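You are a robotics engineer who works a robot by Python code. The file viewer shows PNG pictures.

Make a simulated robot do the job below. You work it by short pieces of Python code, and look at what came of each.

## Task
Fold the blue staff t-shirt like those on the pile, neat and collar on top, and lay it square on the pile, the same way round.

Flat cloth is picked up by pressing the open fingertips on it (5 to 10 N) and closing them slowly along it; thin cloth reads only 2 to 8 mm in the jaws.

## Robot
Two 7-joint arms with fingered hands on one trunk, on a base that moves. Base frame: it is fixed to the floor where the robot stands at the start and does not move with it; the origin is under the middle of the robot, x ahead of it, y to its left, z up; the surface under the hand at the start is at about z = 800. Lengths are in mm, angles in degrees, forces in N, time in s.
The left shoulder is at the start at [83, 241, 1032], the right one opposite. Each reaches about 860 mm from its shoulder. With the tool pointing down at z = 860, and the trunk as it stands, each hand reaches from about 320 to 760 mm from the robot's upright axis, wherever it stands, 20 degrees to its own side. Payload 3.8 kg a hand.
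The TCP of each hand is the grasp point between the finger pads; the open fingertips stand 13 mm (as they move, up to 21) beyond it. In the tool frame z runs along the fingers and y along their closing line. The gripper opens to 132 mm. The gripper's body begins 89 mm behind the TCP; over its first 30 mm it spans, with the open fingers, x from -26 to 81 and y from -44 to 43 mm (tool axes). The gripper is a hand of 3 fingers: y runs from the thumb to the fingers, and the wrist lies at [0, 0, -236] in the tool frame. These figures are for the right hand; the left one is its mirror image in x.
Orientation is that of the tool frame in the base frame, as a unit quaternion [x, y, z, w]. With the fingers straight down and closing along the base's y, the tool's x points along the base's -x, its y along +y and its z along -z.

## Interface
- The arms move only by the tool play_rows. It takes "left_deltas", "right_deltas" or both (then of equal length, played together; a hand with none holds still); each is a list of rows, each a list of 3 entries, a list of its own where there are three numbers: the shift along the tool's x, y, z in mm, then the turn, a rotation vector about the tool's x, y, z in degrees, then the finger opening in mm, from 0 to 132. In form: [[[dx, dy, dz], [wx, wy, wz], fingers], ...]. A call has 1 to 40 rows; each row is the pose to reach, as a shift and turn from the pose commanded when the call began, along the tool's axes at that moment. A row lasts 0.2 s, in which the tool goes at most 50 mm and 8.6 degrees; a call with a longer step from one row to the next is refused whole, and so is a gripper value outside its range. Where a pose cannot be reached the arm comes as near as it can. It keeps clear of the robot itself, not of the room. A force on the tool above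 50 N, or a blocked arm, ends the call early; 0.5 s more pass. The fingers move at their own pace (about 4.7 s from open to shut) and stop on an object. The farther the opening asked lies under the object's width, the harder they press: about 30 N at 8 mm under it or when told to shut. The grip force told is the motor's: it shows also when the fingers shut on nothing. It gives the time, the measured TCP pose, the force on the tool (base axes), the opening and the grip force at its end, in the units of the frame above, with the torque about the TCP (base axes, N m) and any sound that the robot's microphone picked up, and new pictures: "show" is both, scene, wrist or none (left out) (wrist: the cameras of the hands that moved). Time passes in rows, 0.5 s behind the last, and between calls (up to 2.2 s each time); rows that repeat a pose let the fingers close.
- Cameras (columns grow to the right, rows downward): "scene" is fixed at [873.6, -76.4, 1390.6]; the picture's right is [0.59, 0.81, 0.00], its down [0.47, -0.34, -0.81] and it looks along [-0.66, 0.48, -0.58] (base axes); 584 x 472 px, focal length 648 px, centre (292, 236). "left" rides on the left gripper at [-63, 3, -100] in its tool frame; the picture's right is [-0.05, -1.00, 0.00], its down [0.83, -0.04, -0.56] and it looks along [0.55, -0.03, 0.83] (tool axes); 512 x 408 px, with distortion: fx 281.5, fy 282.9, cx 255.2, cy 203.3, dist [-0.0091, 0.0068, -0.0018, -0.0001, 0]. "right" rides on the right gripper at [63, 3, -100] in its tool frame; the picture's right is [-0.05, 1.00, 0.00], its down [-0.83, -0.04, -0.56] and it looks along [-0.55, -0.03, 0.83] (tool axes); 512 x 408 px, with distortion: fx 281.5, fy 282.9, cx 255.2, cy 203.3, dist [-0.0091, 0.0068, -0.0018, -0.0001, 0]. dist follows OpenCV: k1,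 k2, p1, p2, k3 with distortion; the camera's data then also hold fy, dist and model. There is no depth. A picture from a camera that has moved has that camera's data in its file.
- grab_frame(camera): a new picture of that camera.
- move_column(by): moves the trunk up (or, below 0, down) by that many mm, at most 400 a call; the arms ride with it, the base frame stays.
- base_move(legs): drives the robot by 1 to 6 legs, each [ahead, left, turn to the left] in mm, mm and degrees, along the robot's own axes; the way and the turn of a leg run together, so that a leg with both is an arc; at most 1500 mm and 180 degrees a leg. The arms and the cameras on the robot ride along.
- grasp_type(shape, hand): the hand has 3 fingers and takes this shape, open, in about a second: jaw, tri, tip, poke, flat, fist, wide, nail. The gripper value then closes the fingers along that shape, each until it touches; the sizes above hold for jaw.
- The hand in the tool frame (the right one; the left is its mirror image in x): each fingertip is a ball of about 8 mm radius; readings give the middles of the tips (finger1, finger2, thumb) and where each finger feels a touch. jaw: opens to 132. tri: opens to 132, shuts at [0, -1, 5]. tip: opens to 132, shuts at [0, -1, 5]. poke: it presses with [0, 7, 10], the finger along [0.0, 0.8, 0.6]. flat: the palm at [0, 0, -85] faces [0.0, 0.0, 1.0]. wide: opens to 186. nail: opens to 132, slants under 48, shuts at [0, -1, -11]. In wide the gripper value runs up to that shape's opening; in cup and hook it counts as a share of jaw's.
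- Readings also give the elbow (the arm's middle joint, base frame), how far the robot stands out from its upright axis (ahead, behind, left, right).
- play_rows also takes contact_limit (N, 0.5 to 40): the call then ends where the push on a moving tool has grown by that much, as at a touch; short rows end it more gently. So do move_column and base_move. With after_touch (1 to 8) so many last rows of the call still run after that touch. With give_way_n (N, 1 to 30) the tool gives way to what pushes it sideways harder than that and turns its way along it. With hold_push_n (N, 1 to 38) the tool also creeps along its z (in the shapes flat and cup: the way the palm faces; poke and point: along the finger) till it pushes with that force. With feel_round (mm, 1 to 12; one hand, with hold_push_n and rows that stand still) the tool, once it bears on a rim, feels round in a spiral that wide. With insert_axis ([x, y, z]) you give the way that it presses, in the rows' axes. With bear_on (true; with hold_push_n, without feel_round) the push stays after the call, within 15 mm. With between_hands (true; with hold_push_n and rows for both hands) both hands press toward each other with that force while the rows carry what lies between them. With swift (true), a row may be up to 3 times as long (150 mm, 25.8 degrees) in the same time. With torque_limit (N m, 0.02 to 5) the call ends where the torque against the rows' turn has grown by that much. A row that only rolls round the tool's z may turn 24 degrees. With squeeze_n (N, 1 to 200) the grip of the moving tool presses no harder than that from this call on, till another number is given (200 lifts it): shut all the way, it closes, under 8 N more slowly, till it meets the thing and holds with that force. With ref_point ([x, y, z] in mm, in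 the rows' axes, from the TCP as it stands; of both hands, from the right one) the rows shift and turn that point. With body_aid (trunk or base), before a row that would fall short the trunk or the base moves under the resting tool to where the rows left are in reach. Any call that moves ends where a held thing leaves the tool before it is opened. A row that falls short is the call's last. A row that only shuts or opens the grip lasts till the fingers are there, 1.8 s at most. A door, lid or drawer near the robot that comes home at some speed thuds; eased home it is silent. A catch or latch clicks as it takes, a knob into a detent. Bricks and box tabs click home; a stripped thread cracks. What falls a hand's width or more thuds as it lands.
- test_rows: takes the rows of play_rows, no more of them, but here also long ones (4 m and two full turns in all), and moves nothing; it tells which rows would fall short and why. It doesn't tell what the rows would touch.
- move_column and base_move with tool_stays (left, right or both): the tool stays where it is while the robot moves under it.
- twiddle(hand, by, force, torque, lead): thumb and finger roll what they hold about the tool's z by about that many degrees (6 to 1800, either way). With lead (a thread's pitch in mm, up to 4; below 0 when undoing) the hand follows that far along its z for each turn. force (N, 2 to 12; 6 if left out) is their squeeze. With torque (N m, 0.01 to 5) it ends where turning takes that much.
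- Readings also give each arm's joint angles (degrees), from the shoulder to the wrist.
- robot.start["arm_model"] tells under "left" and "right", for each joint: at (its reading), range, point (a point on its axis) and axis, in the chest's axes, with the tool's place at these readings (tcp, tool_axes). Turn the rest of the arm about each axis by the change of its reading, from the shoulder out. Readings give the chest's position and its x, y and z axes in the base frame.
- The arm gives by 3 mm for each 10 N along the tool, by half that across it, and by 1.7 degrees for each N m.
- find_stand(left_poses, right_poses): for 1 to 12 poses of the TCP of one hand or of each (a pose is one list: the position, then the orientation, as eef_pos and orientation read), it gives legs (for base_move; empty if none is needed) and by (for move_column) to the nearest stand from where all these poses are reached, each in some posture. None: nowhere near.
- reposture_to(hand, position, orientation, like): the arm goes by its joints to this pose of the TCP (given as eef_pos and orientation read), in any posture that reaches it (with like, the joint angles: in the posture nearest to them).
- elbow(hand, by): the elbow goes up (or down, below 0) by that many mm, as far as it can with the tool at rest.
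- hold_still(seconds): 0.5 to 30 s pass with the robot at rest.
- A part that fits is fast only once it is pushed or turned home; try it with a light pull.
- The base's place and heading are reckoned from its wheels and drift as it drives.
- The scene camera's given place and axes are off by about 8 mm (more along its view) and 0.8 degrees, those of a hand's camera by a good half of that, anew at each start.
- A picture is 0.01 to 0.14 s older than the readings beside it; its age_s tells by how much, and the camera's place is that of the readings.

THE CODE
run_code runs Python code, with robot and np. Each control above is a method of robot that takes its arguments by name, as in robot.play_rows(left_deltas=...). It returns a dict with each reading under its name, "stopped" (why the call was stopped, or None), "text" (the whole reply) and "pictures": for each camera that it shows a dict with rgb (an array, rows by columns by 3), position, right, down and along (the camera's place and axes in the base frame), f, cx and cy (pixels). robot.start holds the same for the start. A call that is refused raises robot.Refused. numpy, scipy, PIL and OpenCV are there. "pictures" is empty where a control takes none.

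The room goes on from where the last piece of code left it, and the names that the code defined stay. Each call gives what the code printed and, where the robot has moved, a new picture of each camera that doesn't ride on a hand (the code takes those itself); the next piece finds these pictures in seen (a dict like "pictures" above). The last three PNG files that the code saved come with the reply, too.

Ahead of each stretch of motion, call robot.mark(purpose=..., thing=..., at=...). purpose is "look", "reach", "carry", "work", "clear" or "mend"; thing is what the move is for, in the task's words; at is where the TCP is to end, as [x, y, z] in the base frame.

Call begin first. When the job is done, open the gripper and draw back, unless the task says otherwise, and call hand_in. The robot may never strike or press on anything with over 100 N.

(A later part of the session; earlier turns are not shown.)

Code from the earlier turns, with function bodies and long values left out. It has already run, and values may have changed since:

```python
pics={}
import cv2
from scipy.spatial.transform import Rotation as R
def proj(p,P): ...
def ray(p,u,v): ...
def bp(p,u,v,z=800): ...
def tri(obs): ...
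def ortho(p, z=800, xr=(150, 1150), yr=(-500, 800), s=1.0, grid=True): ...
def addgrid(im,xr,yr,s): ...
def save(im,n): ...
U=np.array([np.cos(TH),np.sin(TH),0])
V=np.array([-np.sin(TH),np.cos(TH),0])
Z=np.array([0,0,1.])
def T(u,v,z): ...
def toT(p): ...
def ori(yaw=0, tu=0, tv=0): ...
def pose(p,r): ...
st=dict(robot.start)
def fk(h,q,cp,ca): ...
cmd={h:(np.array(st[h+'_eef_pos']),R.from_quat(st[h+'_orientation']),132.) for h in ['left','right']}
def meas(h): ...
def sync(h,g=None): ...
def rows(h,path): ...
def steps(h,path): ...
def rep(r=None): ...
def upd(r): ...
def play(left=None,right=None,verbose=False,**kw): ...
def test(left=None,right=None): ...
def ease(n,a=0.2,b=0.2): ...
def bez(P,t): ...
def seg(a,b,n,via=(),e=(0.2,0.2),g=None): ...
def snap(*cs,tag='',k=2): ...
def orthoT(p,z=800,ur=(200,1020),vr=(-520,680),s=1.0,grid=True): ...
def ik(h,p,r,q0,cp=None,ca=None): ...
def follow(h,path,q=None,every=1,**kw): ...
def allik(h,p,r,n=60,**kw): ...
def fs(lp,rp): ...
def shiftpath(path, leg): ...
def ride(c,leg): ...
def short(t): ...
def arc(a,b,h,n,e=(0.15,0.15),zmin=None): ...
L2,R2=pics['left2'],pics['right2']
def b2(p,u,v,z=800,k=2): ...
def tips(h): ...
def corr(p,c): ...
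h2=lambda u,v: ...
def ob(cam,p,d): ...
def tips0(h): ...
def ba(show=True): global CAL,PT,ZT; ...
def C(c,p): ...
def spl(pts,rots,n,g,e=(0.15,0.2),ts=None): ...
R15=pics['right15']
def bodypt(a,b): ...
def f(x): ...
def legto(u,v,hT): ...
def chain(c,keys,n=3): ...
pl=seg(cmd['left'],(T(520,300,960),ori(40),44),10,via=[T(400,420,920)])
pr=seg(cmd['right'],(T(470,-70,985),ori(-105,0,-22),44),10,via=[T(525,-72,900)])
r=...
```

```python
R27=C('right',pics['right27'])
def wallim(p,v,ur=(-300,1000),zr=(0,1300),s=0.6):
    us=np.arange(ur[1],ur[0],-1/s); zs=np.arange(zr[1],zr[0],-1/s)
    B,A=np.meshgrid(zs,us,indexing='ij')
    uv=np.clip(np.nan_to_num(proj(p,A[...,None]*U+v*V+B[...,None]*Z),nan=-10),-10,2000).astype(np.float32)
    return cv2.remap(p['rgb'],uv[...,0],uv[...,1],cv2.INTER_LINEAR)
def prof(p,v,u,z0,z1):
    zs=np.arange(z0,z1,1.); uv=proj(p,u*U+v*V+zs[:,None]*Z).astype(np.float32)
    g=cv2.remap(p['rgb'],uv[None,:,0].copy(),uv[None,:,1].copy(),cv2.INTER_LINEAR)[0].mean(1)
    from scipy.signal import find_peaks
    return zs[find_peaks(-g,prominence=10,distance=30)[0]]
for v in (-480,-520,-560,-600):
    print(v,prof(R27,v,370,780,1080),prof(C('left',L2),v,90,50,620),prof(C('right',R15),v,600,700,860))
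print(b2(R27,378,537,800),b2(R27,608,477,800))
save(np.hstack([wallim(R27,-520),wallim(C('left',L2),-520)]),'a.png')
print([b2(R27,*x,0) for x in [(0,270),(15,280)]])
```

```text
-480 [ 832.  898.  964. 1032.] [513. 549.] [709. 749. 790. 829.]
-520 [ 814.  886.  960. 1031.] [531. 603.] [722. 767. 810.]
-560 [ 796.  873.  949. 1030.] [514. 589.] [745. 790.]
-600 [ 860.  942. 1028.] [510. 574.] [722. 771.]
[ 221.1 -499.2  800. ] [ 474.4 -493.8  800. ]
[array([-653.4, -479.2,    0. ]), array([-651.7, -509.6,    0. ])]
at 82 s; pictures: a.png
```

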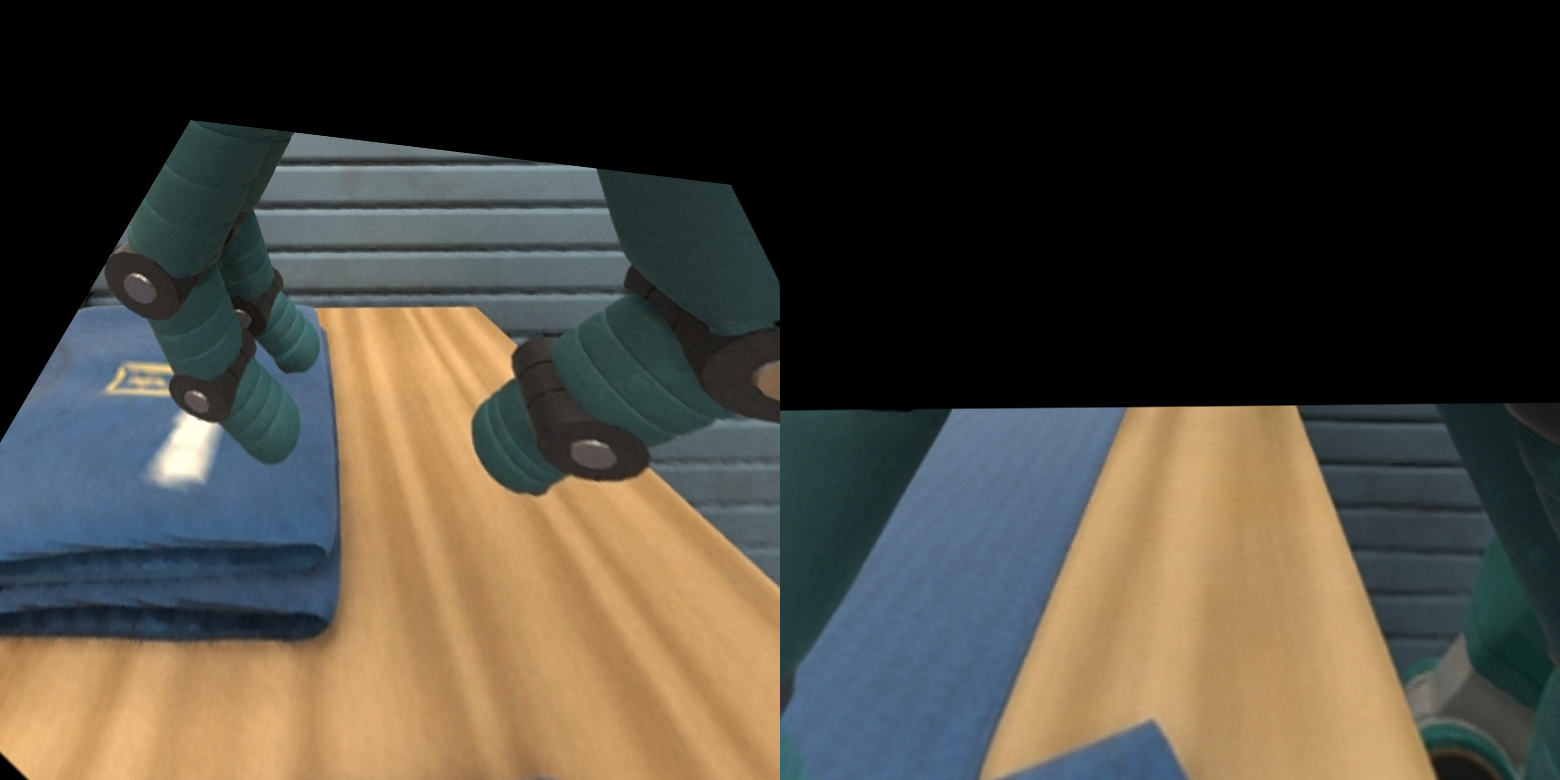

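```python
def chest_at(leg):
    c=ride((np.array(st['chest position']),R.from_matrix(np.array(st['chest axes']).T),0),leg); return dict(cp=c[0],ca=c[1].as_matrix().T)
def sim(h,q,c,keys,stand,n=4):
    kw=chest_at(legto(*stand))
    for k in keys:
        for p,r,g in seg(c,k,n,e=(0,0)): q,e=ik(h,p,r,q,**kw)
        c=k; print(h,stand,toT(k[0]).round(),q.round(),round(e,1),'elbow',toT(fk(h,q,kw['cp'],kw['ca'])[2][3]).round())
    return q
now=(81,238,6); s1=(100,10,4); s2=(100,270,4)
k0=(T(440,-100,920),ori(-180),44)
q=sim('right',st['right_joint angles'],cmd['right'],[k0],now)
for s_ in [(90,160,5),(95,80,5),s1]: q=sim('right',q,k0,[k0],s_,1)
K=[(T(420,-60,813),ori(-180),44),(T(420,100,1030),ori(-180),0)]
q=sim('right',q,k0,K,s1)
K2=[(T(420,510,840),ori(-180,0,-12),0),(T(420,560,830),ori(-180,0,8),0),(T(410,250,813),ori(-180),0)]
q=sim('right',q,(T(420,360,1030),ori(-180),0),K2,s2)
k0=(T(640,200,930),ori(0),44)
q=sim('left',st['left_joint angles'],cmd['left'],[k0],now)
K=[(T(612,-60,813),ori(0),44),(T(612,100,1030),ori(0),0)]
q=sim('left',q,(T(650,-40,930),ori(0),0),K,s1)
K2=[(T(612,510,840),ori(0,0,-12),0),(T(612,560,830),ori(0,0,8),0),(T(620,250,813),ori(0),0)]
q=sim('left',q,(T(612,360,1030),ori(0),0),K2,s2)
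```

```text
right (81, 238, 6) [ 440. -100.  920.] [ 91. 111. -84. 134.  97. -71. 139.] 0.0 elbow [ 232. -295. 1248.]
right (90, 160, 5) [ 440. -100.  920.] [ 95.  97. -82. 139.  94. -75. 158.] 0.0 elbow [ 304. -355. 1233.]
right (95, 80, 5) [ 440. -100.  920.] [ 150.   67. -144.  138.  102.  -43.  170.] 0.1 elbow [ 376. -299. 1370.]
right (100, 10, 4) [ 440. -100.  920.] [ 156.   44. -145.  134.  118.  -28.  170.] 0.0 elbow [ 388. -247. 1411.]
right (100, 10, 4) [420. -60. 813.] [ 144.   21. -145.  123.  126.  -16.  170.] 30.5 elbow [ 431. -132. 1343.]
right (100, 10, 4) [ 420.  100. 1030.] [ 164.   25. -121.  107.  152.  -50.  165.] 0.0 elbow [ 342. -134. 1436.]
right (100, 270, 4) [420. 510. 840.] [ 139.  -20. -126.   52.  152.  -67.  167.] 0.0 elbow [ 343.  311. 1220.]
right (100, 270, 4) [420. 560. 830.] [ 140.  -14. -123.   64.  150.  -41.  169.] 0.0 elbow [ 363.  293. 1241.]
right (100, 270, 4) [410. 250. 813.] [ 151.    7. -145.  123.  139.   -6.  170.] 5.6 elbow [ 387.  209. 1346.]
left (81, 238, 6) [640. 200. 930.] [108.  10. -68.  45. -95.  93. -39.] 0.0 elbow [ 430.  413. 1156.]
left (100, 10, 4) [612. -60. 813.] [  96.    9.  -74.   56. -101.   84.  -28.] 0.0 elbow [ 450.  188. 1088.]
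left (100, 10, 4) [ 612.  100. 1030.] [106.  40. -62.  82. -86. 103. -28.] 0.0 elbow [ 448.  340. 1197.]
left (100, 270, 4) [612. 510. 840.] [ 77.  59. -60.  89. -91.  79. -50.] 0.0 elbow [ 368.  731. 1095.]
left (100, 270, 4) [612. 560. 830.] [  82.   58.  -69.   89. -103.   88.  -44.] 0.0 elbow [ 384.  716. 1108.]
left (100, 270, 4) [620. 250. 813.] [  92.   17.  -70.   64. -105.   86.  -29.] 0.0 elbow [ 453.  496. 1076.]
at 82 s; pictures: none, as the robot has not moved
```

```python
k0=(T(450,-85,920),ori(0),44)
q=sim('right',st['right_joint angles'],cmd['right'],[k0],now)
for s_ in [(90,160,5),(95,80,5),s1]: q=sim('right',q,k0,[k0],s_,1)
q=sim('right',q,k0,[(T(420,-60,813),ori(0),44),(T(420,100,1030),ori(0),0)],s1)
q=sim('right',q,(T(420,360,1030),ori(0),0),[(T(420,510,840),ori(0,0,-12),0),(T(420,560,830),ori(0,0,8),0),(T(410,250,813),ori(0),0)],s2)
pl=seg(cmd['left'],(T(625,205,930),ori(2),44),15); pr=seg(cmd['right'],k0,15,e=(0.12,0.12))
r=test(left=pl,right=pr)
leg=legto(100,15,4); print(leg,toT(ride(pl[-1],leg)[0]))
```

```text
right (81, 238, 6) [450. -85. 920.] [ 91. 107. -83. 133.  96. -72. -38.] 0.0 elbow [ 251. -291. 1243.]
right (90, 160, 5) [450. -85. 920.] [ 95.  93. -81. 137.  94. -76. -20.] 0.0 elbow [ 323. -346. 1228.]
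right (95, 80, 5) [450. -85. 920.] [ 99.  77. -81. 137.  93. -78.  -4.] 0.0 elbow [ 400. -374. 1214.]
right (100, 10, 4) [450. -85. 920.] [103.  62. -81. 132.  93. -80.   6.] 0.0 elbow [ 453. -380. 1206.]
right (100, 10, 4) [420. -60. 813.] [ 93.  50. -90. 130.  74. -76.  16.] 0.0 elbow [ 473. -343. 1131.]
right (100, 10, 4) [ 420.  100. 1030.] [119.  30. -70. 107. 106. -91.  18.] 0.0 elbow [ 484. -192. 1252.]
right (100, 270, 4) [420. 510. 840.] [113. -13. -87.  52.  96. -89.   2.] 0.0 elbow [ 401.  268. 1137.]
right (100, 270, 4) [420. 560. 830.] [108.  -7. -85.  65.  88. -70.   8.] 0.0 elbow [ 429.  235. 1126.]
right (100, 270, 4) [410. 250. 813.] [102.  40. -97. 126.  77. -69.  23.] 0.0 elbow [ 493.  -15. 1161.]
L steps (np.float64(12.1), np.float64(3.2))
R steps (np.float64(5.3), np.float64(8.1))
every row is in reach
left fingertips at the last pose, as now bent (base frame): [[579.0, 354.0, 924.0], [555.0, 349.0, 924.0], [581.0, 293.0, 925.0]]
right fingertips at the last pose, as now bent (base frame): [[441.0, 31.0, 914.0], [465.0, 35.0, 914.0], [465.0, -26.0, 915.0]]
[-3.988651201257793, -223.303173071557, -1.8999999999999968] [642.60875415 -35.54837963 930.        ]
at 82 s; pictures: scene
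```

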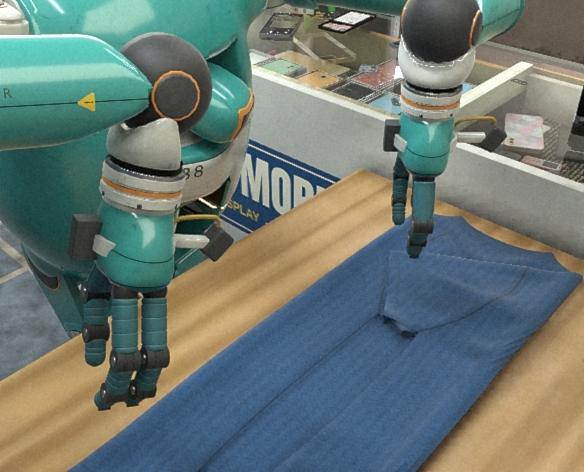

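```python
robot.mark(purpose='reach',thing='hem of the blue staff t-shirt',at=[float(x) for x in pr[-1][0]])
r=play(left=pl,right=pr); print(toT(st['right_elbow']).round())
leg=legto(100,18,4)
r=robot.base_move(legs=[leg],tool_stays='right'); upd(r); sync('left'); sync('right'); rep(); x,y,hd=st['robot x, y, heading']; print(toT([x,y,0]),hd-11.3,st['stands out'],toT(st['right_elbow']).round())
l,rr,s=snap('left','right','scene',tag='28')
save(np.hstack([orthoT(C('left',l),805,(340,720),(-200,80),2.5),orthoT(C('right',rr),805,(340,720),(-200,80),2.5)]),'a.png')
```

```text
stopped: None clock 85.2
left T [626.  204.  929.6] zdir [-0.  0. -1.] ydir [-0.03  1.    0.  ] F [0.1, -0.1, 0.3] w 42.8 g 0.1 q [106.2, 13.0, -68.3, 53.0, -94.8, 93.2, -32.7]
right T [450.6 -86.1 919.3] zdir [ 0.  0. -1.] ydir [-0.  1.  0.] F [-0.1, 0.2, -0.6] w 42.6 g 0.0 q [85.8, 107.0, -77.4, 132.7, 96.6, -72.4, -38.4]
[ 251. -293. 1241.]
stopped: None clock 90.2
left T [639.2 -29.9 929.7] zdir [-0.  0. -1.] ydir [0. 1. 0.] F [-0.2, -0.1, 0.0] w 42.8 g 0.0 q [106.1, 12.9, -68.3, 52.9, -94.8, 93.1, -32.8]
right T [449.5 -81.9 919.8] zdir [ 0.  0. -1.] ydir [-0.  1.  0.] F [0.0, 0.1, -0.6] w 42.6 g 0.0 q [100.2, 63.1, -78.3, 131.8, 92.2, -81.6, 4.5]
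[95.68238529 15.45092703  0.        ] 4.1 [630.0, 280.0, 310.0, 490.0] [ 444. -379. 1197.]
at 90 s; pictures: scene, right28.png, scene28.png, a.png
```

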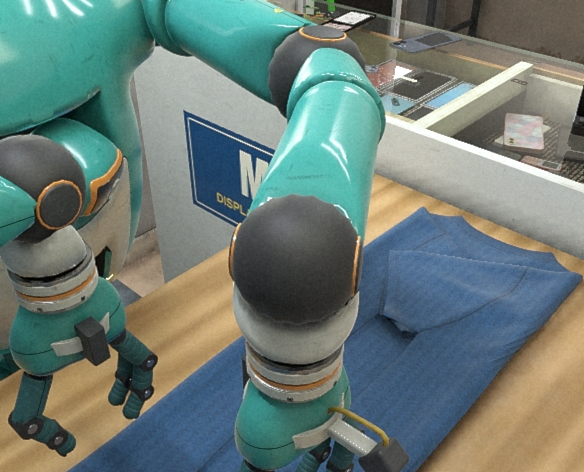

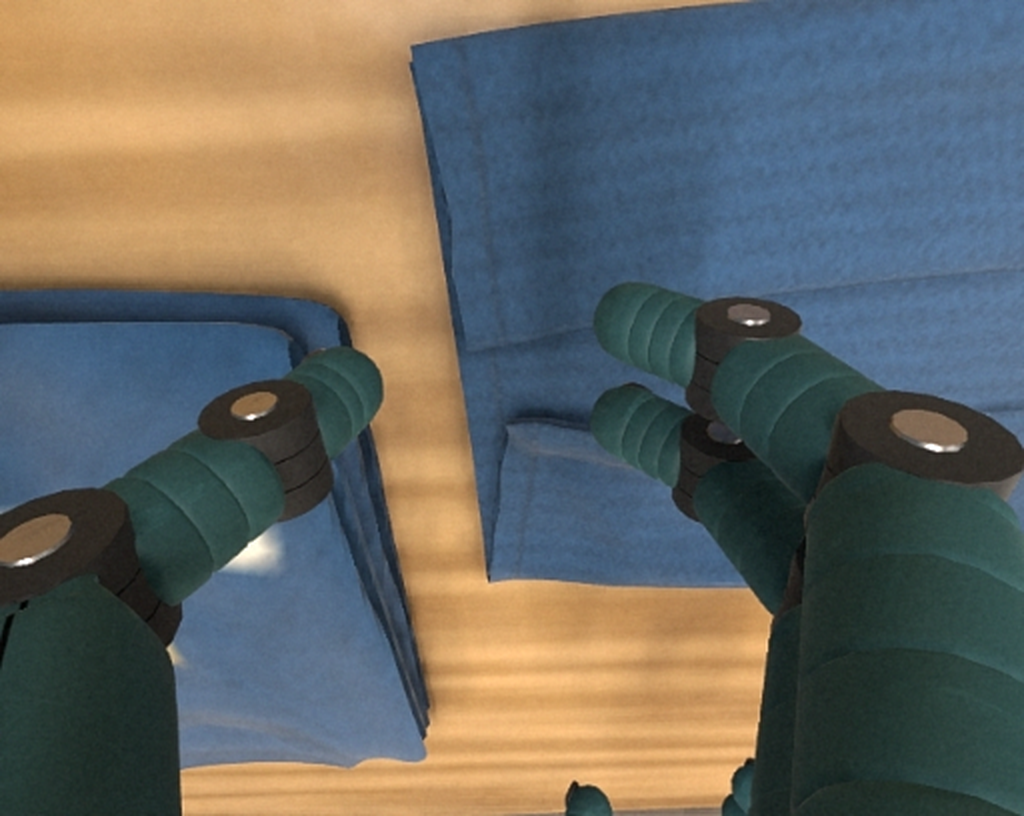

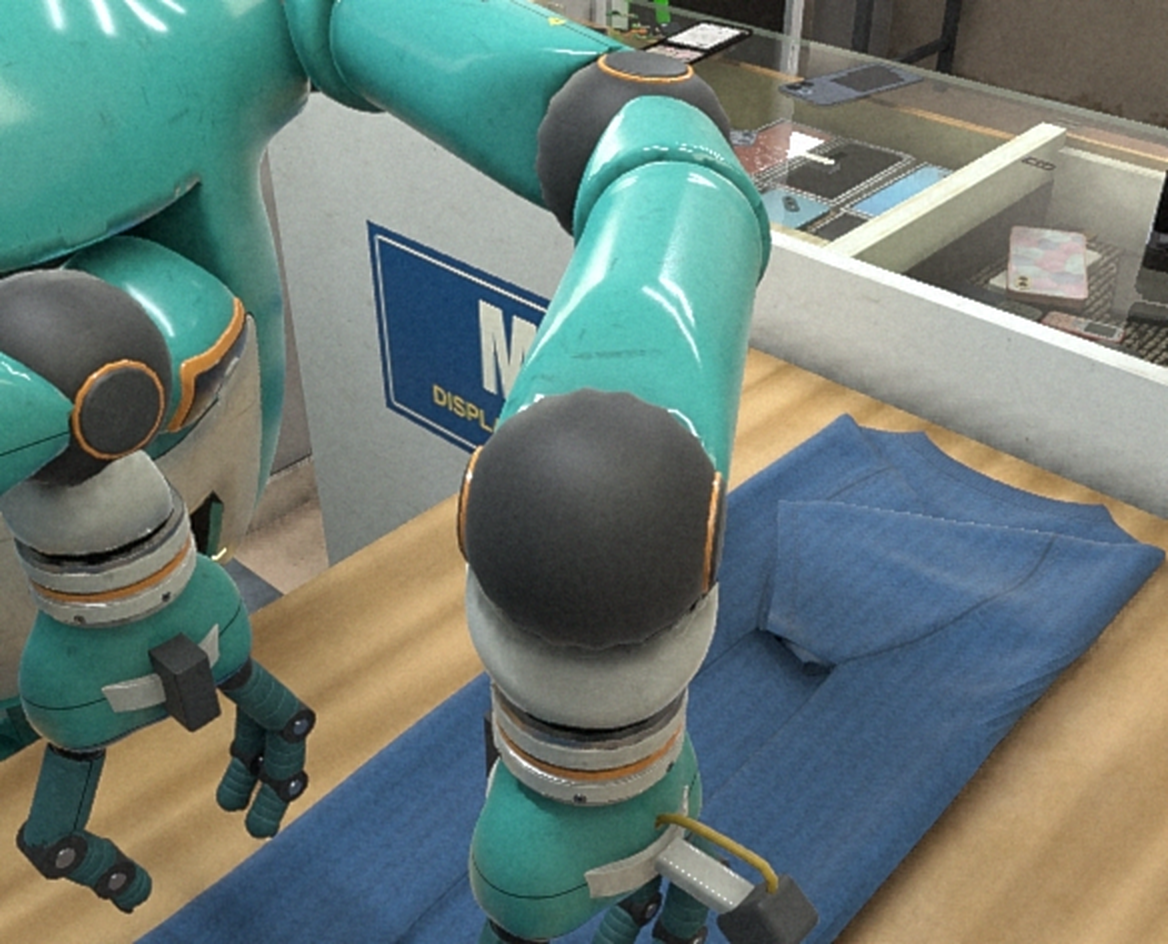

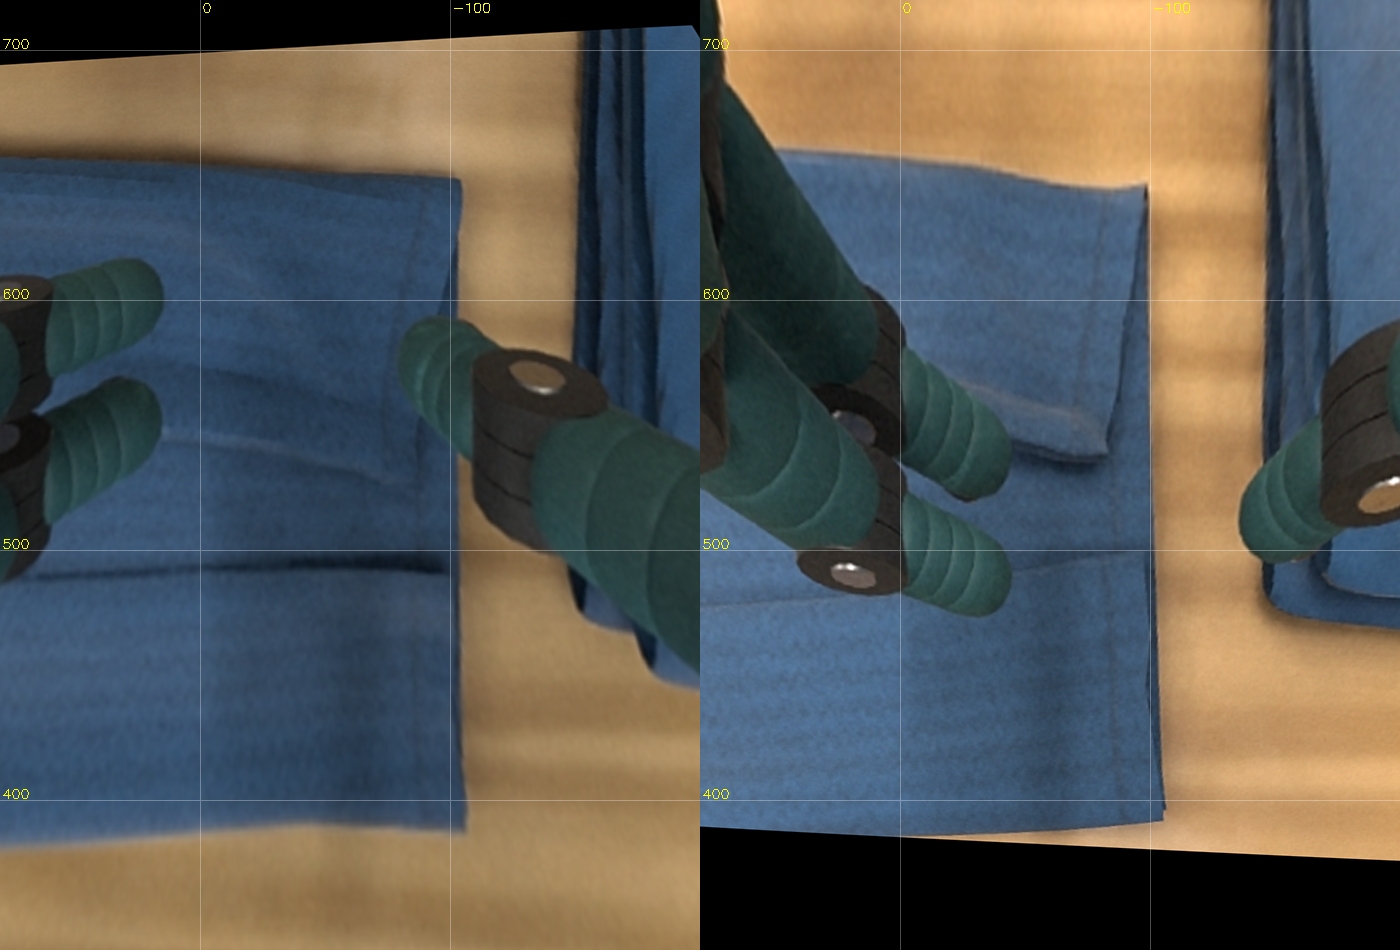

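```python
oL,oR=ori(0,0,0.5),ori(0,0,0)
a=(T(613,-62,824),oL,44); b=(T(425,-63,823),oR,44)
pl=seg(cmd['left'],a,8,via=[T(615,-60,880)],e=(0.2,0.4),g=44); pr=seg(cmd['right'],b,8,via=[T(426,-64,880)],e=(0.2,0.4),g=44)
r=test(left=pl,right=pr)
if 'fall short' not in r['text']:
    robot.mark(purpose='reach',thing='hem corners of the blue staff t-shirt',at=[float(x) for x in T(425,-63,815)])
    r=play(left=pl,right=pr); tq={h:np.array(st[h+'_ft_torque']) for h in cmd}
    r=play(left=[a]*8,right=[b]*8,hold_push_n=8)
    for h in cmd: print(h,toT(np.array(st[h+'_ft_torque'])-tq[h]).round(2),st[h+'_fingertips'])
    l,rr=snap('left','right',tag='29')
```

```text
L steps (np.float64(20.7), np.float64(0.1))
R steps (np.float64(18.5), np.float64(0.0))
every row is in reach
left fingertips at the last pose, as now bent (base frame): [[620.0, 90.0, 819.0], [596.0, 86.0, 819.0], [620.0, 29.0, 819.0]]
right fingertips at the last pose, as now bent (base frame): [[412.0, 47.0, 818.0], [435.0, 52.0, 818.0], [436.0, -9.0, 819.0]]
stopped: None clock 92.0
left T [613.3 -62.5 823.4] zdir [ 0.    0.01 -1.  ] ydir [0.   1.   0.01] F [0.1, -0.1, 0.2] w 42.8 g 0.0 q [98.5, 6.0, -74.1, 51.0, -99.8, 84.0, -29.4]
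right T [425.1 -63.3 822.7] zdir [-0.  0. -1.] ydir [-0.  1.  0.] F [-0.2, 0.2, -0.7] w 42.6 g 0.1 q [90.2, 54.1, -86.0, 131.1, 74.9, -77.4, 12.3]
stopped: None clock 94.0
left T [613.2 -62.8 817.5] zdir [ 0.    0.01 -1.  ] ydir [0.   1.   0.01] F [-0.2, 0.4, 8.9] w 44.1 g 0.1 q [98.0, 5.5, -74.4, 50.2, -100.1, 83.4, -29.8]
right T [424.7 -63.1 815.3] zdir [ 0.    0.01 -1.  ] ydir [-0.    1.    0.01] F [0.5, -1.5, 6.8] w 43.0 g 0.1 q [89.3, 53.7, -86.5, 130.6, 73.5, -77.0, 12.3]
left [ 0.01 -0.02 -0.02] [[-12.0, 29.8, 4.9], [12.2, 30.4, 4.8], [0.2, -31.6, 4.4]]
right [0.06 0.01 0.  ] [[11.7, 28.9, 4.8], [-12.3, 28.8, 5.1], [-0.7, -30.8, 4.1]]
at 94 s; pictures: scene, left29.png, right29.png
```

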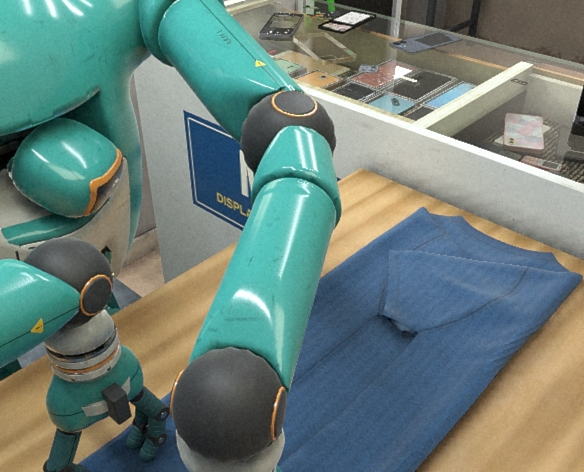

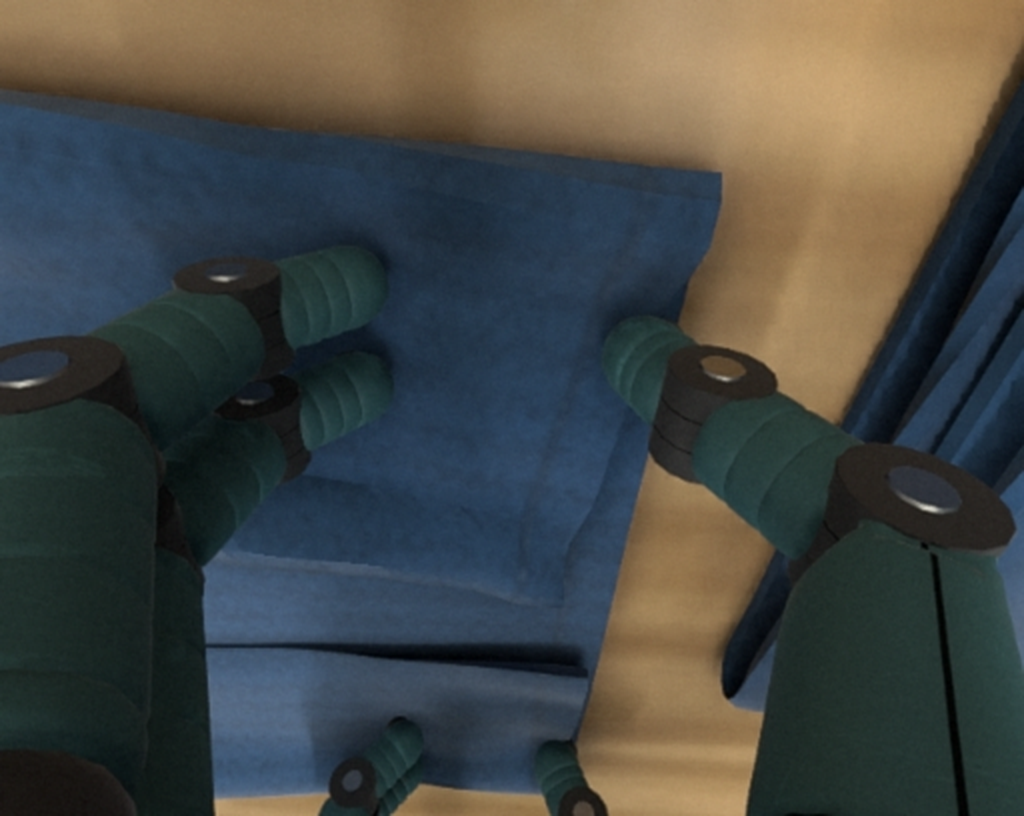

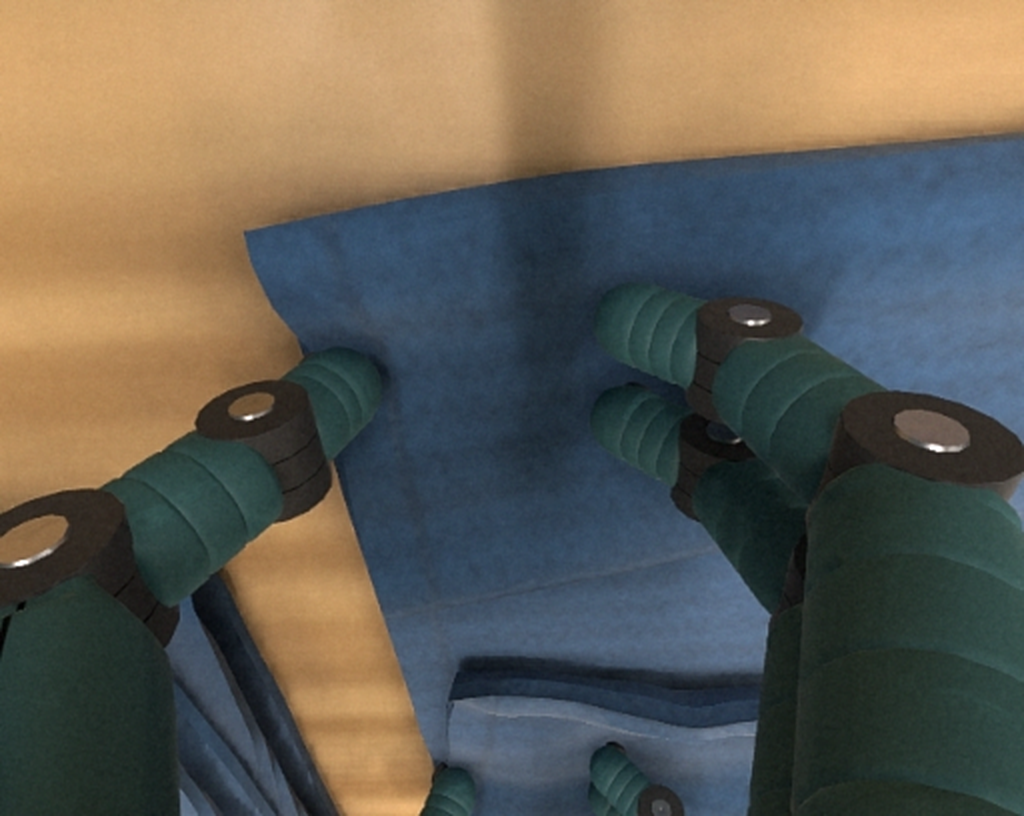

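```python
gs=(40,36,32,28,24,20,16,12,8,4,0)
pl=[(cmd['left'][0]+V*(44-g)/2*1.0,oL,g) for g in gs]; pr=[(cmd['right'][0]+V*(44-g)/2*0.95,oR,g) for g in gs]
robot.mark(purpose='work',thing='pinch the hem corners of the blue staff t-shirt',at=[float(x) for x in pr[-1][0]])
r=play(left=pl,right=pr,hold_push_n=8,squeeze_n=15)
for h in cmd: print(h,toT(np.array(st[h+'_ft_torque'])-tq[h]).round(2),st[h+'_fingertips'])
l,rr=snap('left','right',tag='30')
```

```text
stopped: None clock 96.7
left T [612.8 -43.1 815.1] zdir [-0.  0. -1.] ydir [-0.  1.  0.] F [0.5, -2.5, 8.8] w 13.0 g 15.3 q [96.6, 9.5, -74.5, 55.2, -99.9, 83.5, -28.7]
right T [425.1 -43.1 812.7] zdir [-0.   -0.01 -1.  ] ydir [-0.    1.   -0.01] F [0.8, -3.0, 8.8] w 14.1 g 15.2 q [90.0, 49.1, -86.3, 127.7, 74.2, -78.5, 13.7]
left [-0.06 -0.06 -0.02] [[-11.5, 9.2, 3.0], [12.0, 8.1, 2.6], [0.1, -11.5, 1.0]]
right [0.04 0.04 0.02] [[11.3, 10.5, 3.5], [-11.5, 9.0, 2.5], [0.0, -11.3, 2.2]]
at 97 s; pictures: scene, left30.png, right30.png
```

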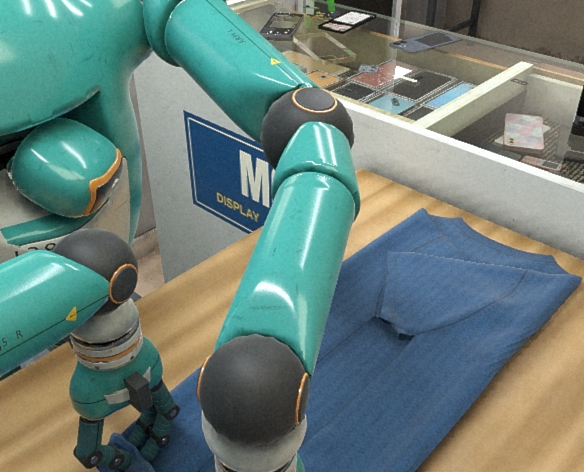

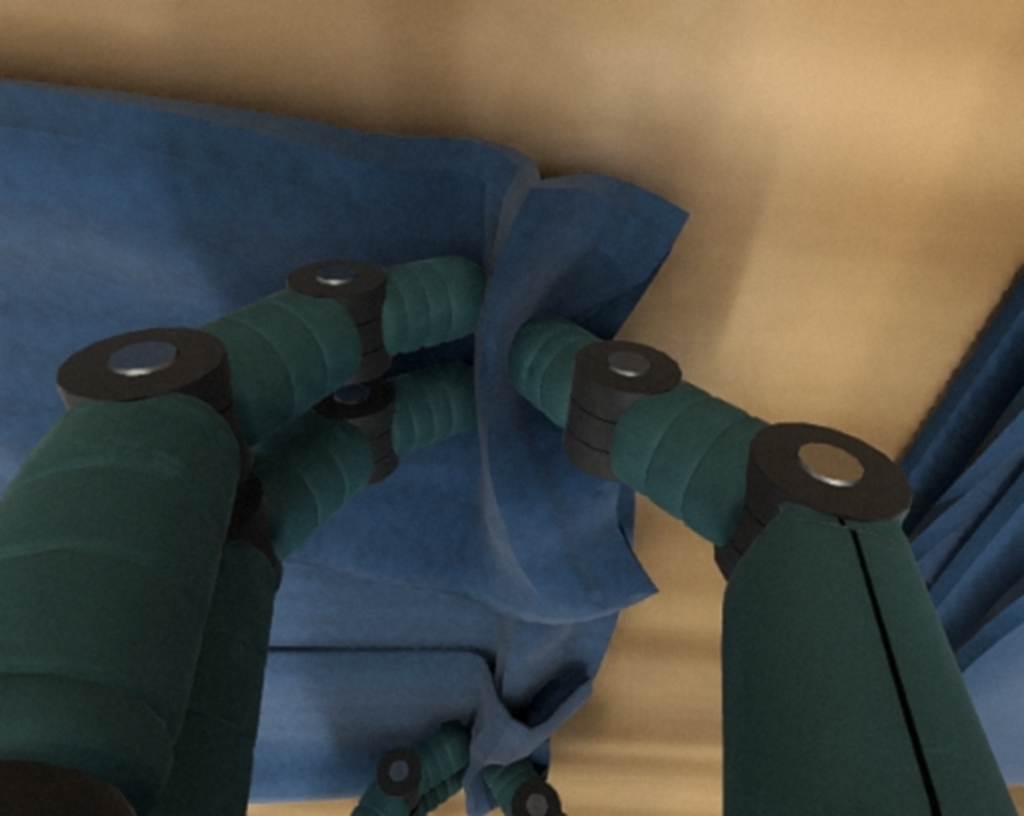

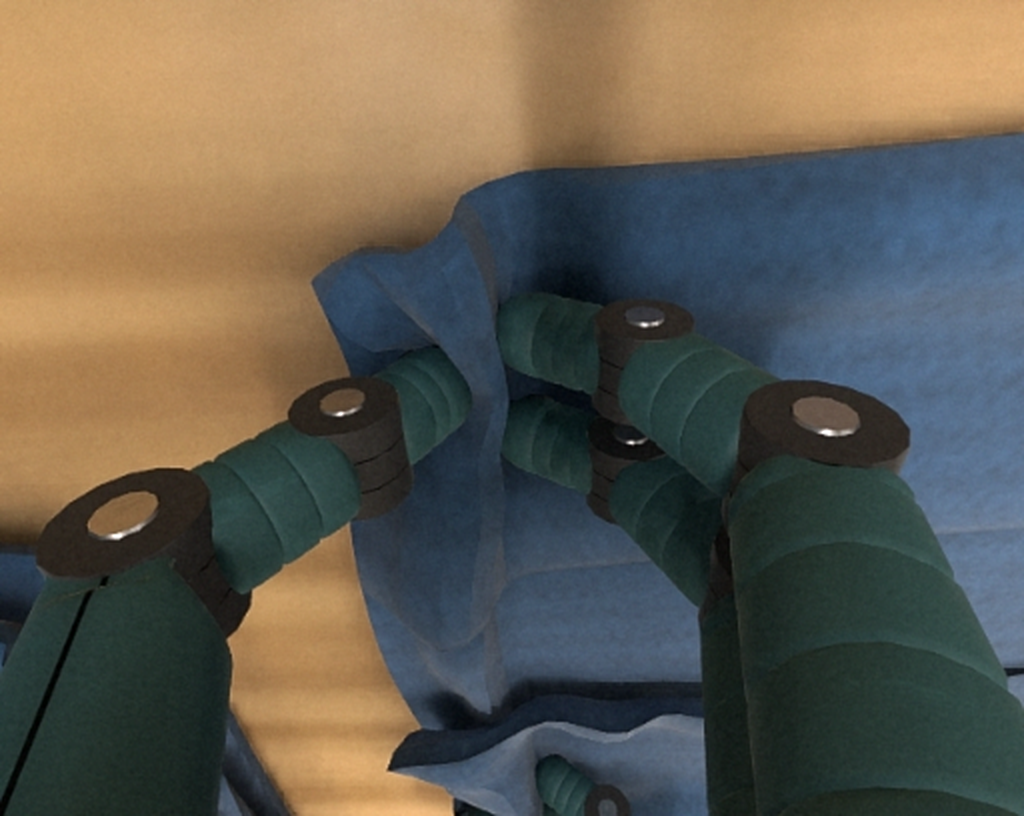

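```python
def both(keys,n,g=0,e=(0.15,0.2),uL=613,uR=425,yaw=0):
    pl=spl([cmd['left'][0]]+[T(uL,v,z) for v,z,t in keys],[cmd['left'][1]]+[ori(yaw,0,t) for v,z,t in keys],n,g,e)
    pr=spl([cmd['right'][0]]+[T(uR,v,z) for v,z,t in keys],[cmd['right'][1]]+[ori(yaw,0,t) for v,z,t in keys],n,g,e)
    return pl,pr
pl,pr=both([(-12,880,0),(42,955,0),(115,1020,0)],12,uL=614,uR=424)
r=test(left=pl,right=pr)
if 'fall short' not in r['text']:
    robot.mark(purpose='work',thing='fold the blue staff t-shirt in half',at=[float(x) for x in pr[-1][0]])
    r=play(left=pl,right=pr)
    snap('left','right','scene',tag='31')
```

```text
L steps (np.float64(29.6), np.float64(0.1))
R steps (np.float64(29.6), np.float64(0.2))
every row is in reach
left fingertips at the last pose, as now bent (base frame): [[590.0, 246.0, 1014.0], [566.0, 241.0, 1014.0], [582.0, 225.0, 1015.0]]
right fingertips at the last pose, as now bent (base frame): [[381.0, 204.0, 1014.0], [404.0, 208.0, 1015.0], [396.0, 186.0, 1015.0]]
stopped: None clock 100.4
left T [ 614.5  116.8 1017.4] zdir [-0.01  0.01 -1.  ] ydir [-0.    1.    0.01] F [-0.3, 0.0, -0.1] w 10.3 g 15.1 q [106.5, 41.0, -65.2, 81.2, -85.4, 100.7, -29.9]
right T [ 425.3  115.8 1016.2] zdir [ 0.  0. -1.] ydir [0.01 1.   0.  ] F [0.0, 0.6, -0.8] w 10.9 g 15.3 q [116.0, 28.6, -69.1, 105.6, 102.8, -92.7, 17.5]
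at 101 s; pictures: scene, left31.png, right31.png, scene31.png
```

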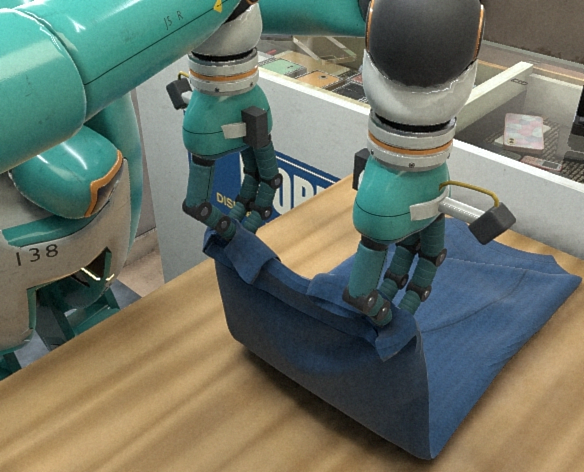

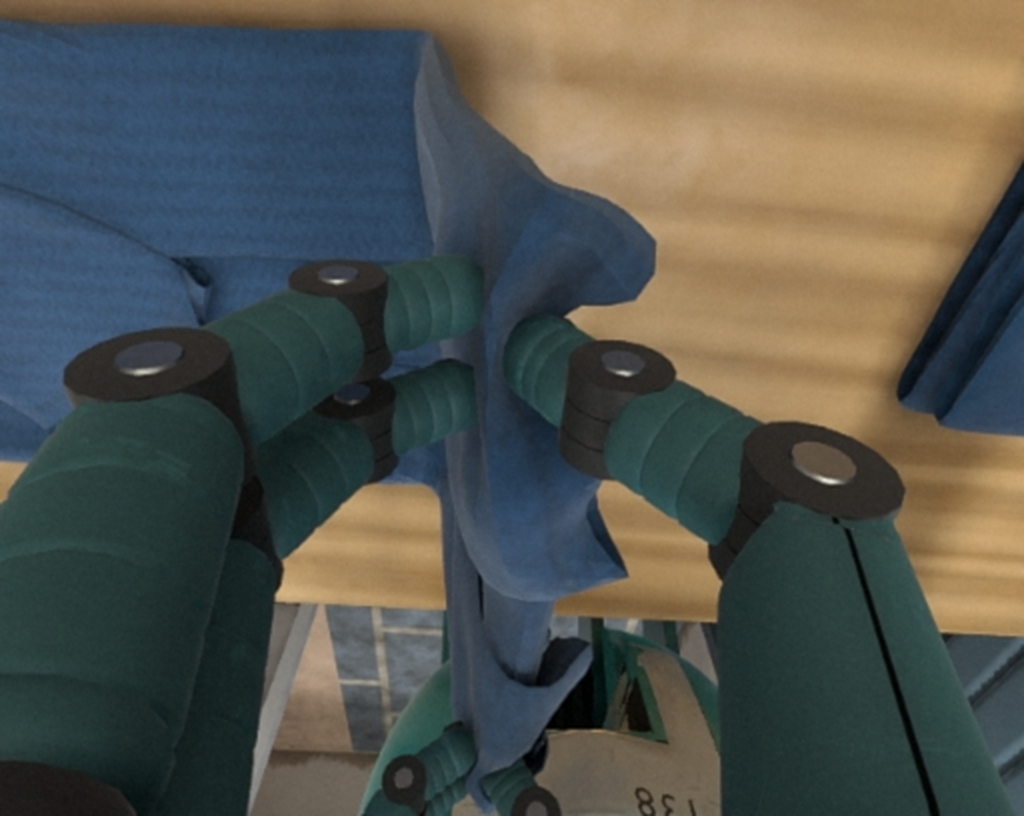

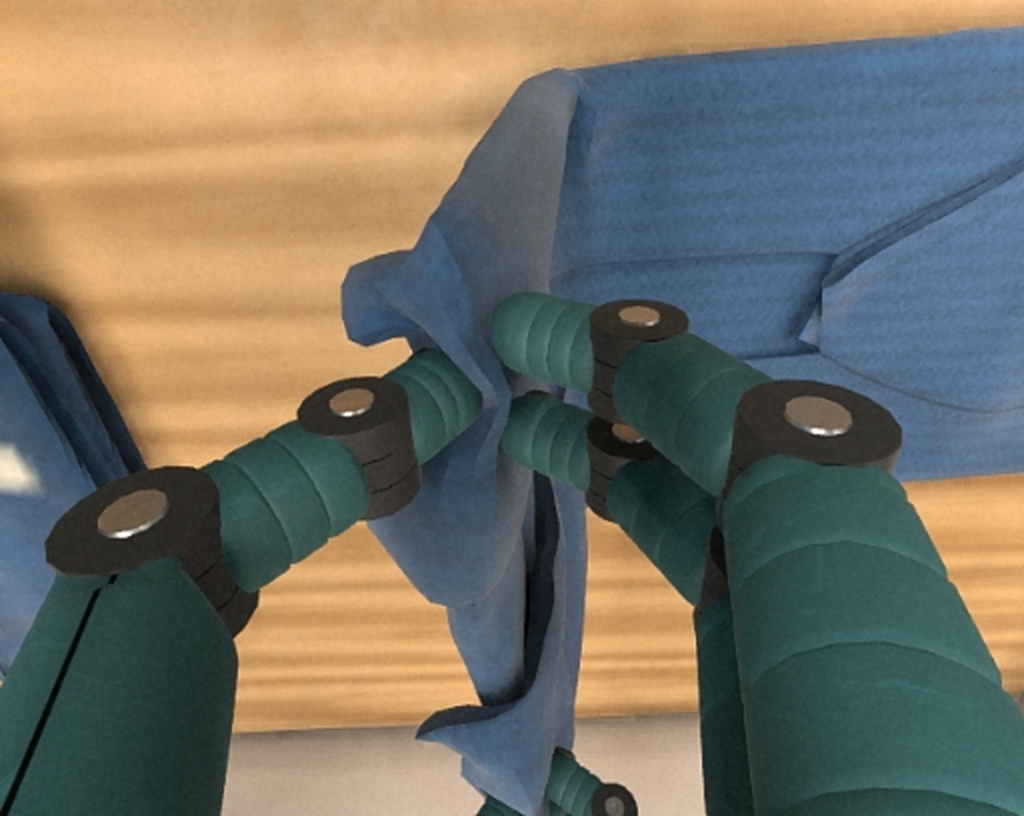

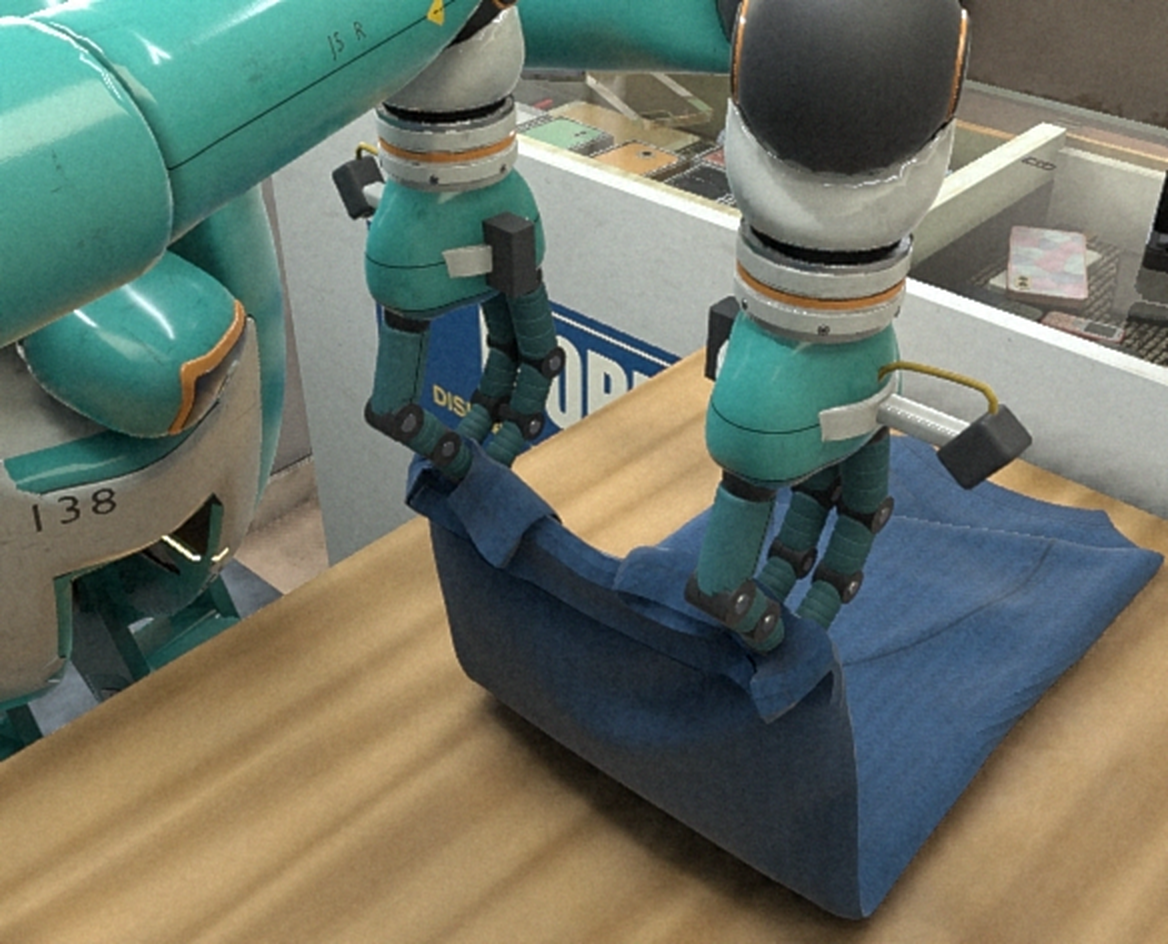

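```python
x,y,hd=st['robot x, y, heading']; b0=toT([x,y,0])
leg=legto(b0[0]+2,b0[1]+252,hd-11.3); print(leg)
robot.mark(purpose='work',thing='fold the blue staff t-shirt in half',at=[float(v) for v in ride(cmd['right'],leg)[0]])
r=robot.base_move(legs=[leg]); upd(r); sync('left'); sync('right'); rep(); x,y,hd=st['robot x, y, heading']; print(toT([x,y,0]),hd-11.3,st['stands out'])
l,rr,s=snap('left','right','scene',tag='32')
save(orthoT(C('scene',s),805,(300,800),(-150,680),1.4),'a.png')
```

```text
[20.012237537698738, 251.2120824099325, 1.7763568394002505e-15]
stopped: None clock 103.8
left T [ 615.3  365.5 1017.2] zdir [-0.01  0.01 -1.  ] ydir [-0.01  1.    0.01] F [-0.1, 0.0, -0.1] w 10.3 g 15.5 q [106.5, 41.0, -65.2, 81.2, -85.5, 100.7, -29.9]
right T [ 425.9  364.7 1016.1] zdir [-0.  0. -1.] ydir [0.01 1.   0.  ] F [0.1, 0.0, -0.9] w 10.9 g 14.4 q [116.0, 28.6, -69.1, 105.5, 102.8, -92.7, 17.5]
[ 97.22747364 266.10723096   0.        ] 4.1 [610.0, 280.0, 380.0, 310.0]
at 105 s; pictures: scene, right32.png, scene32.png, a.png
```

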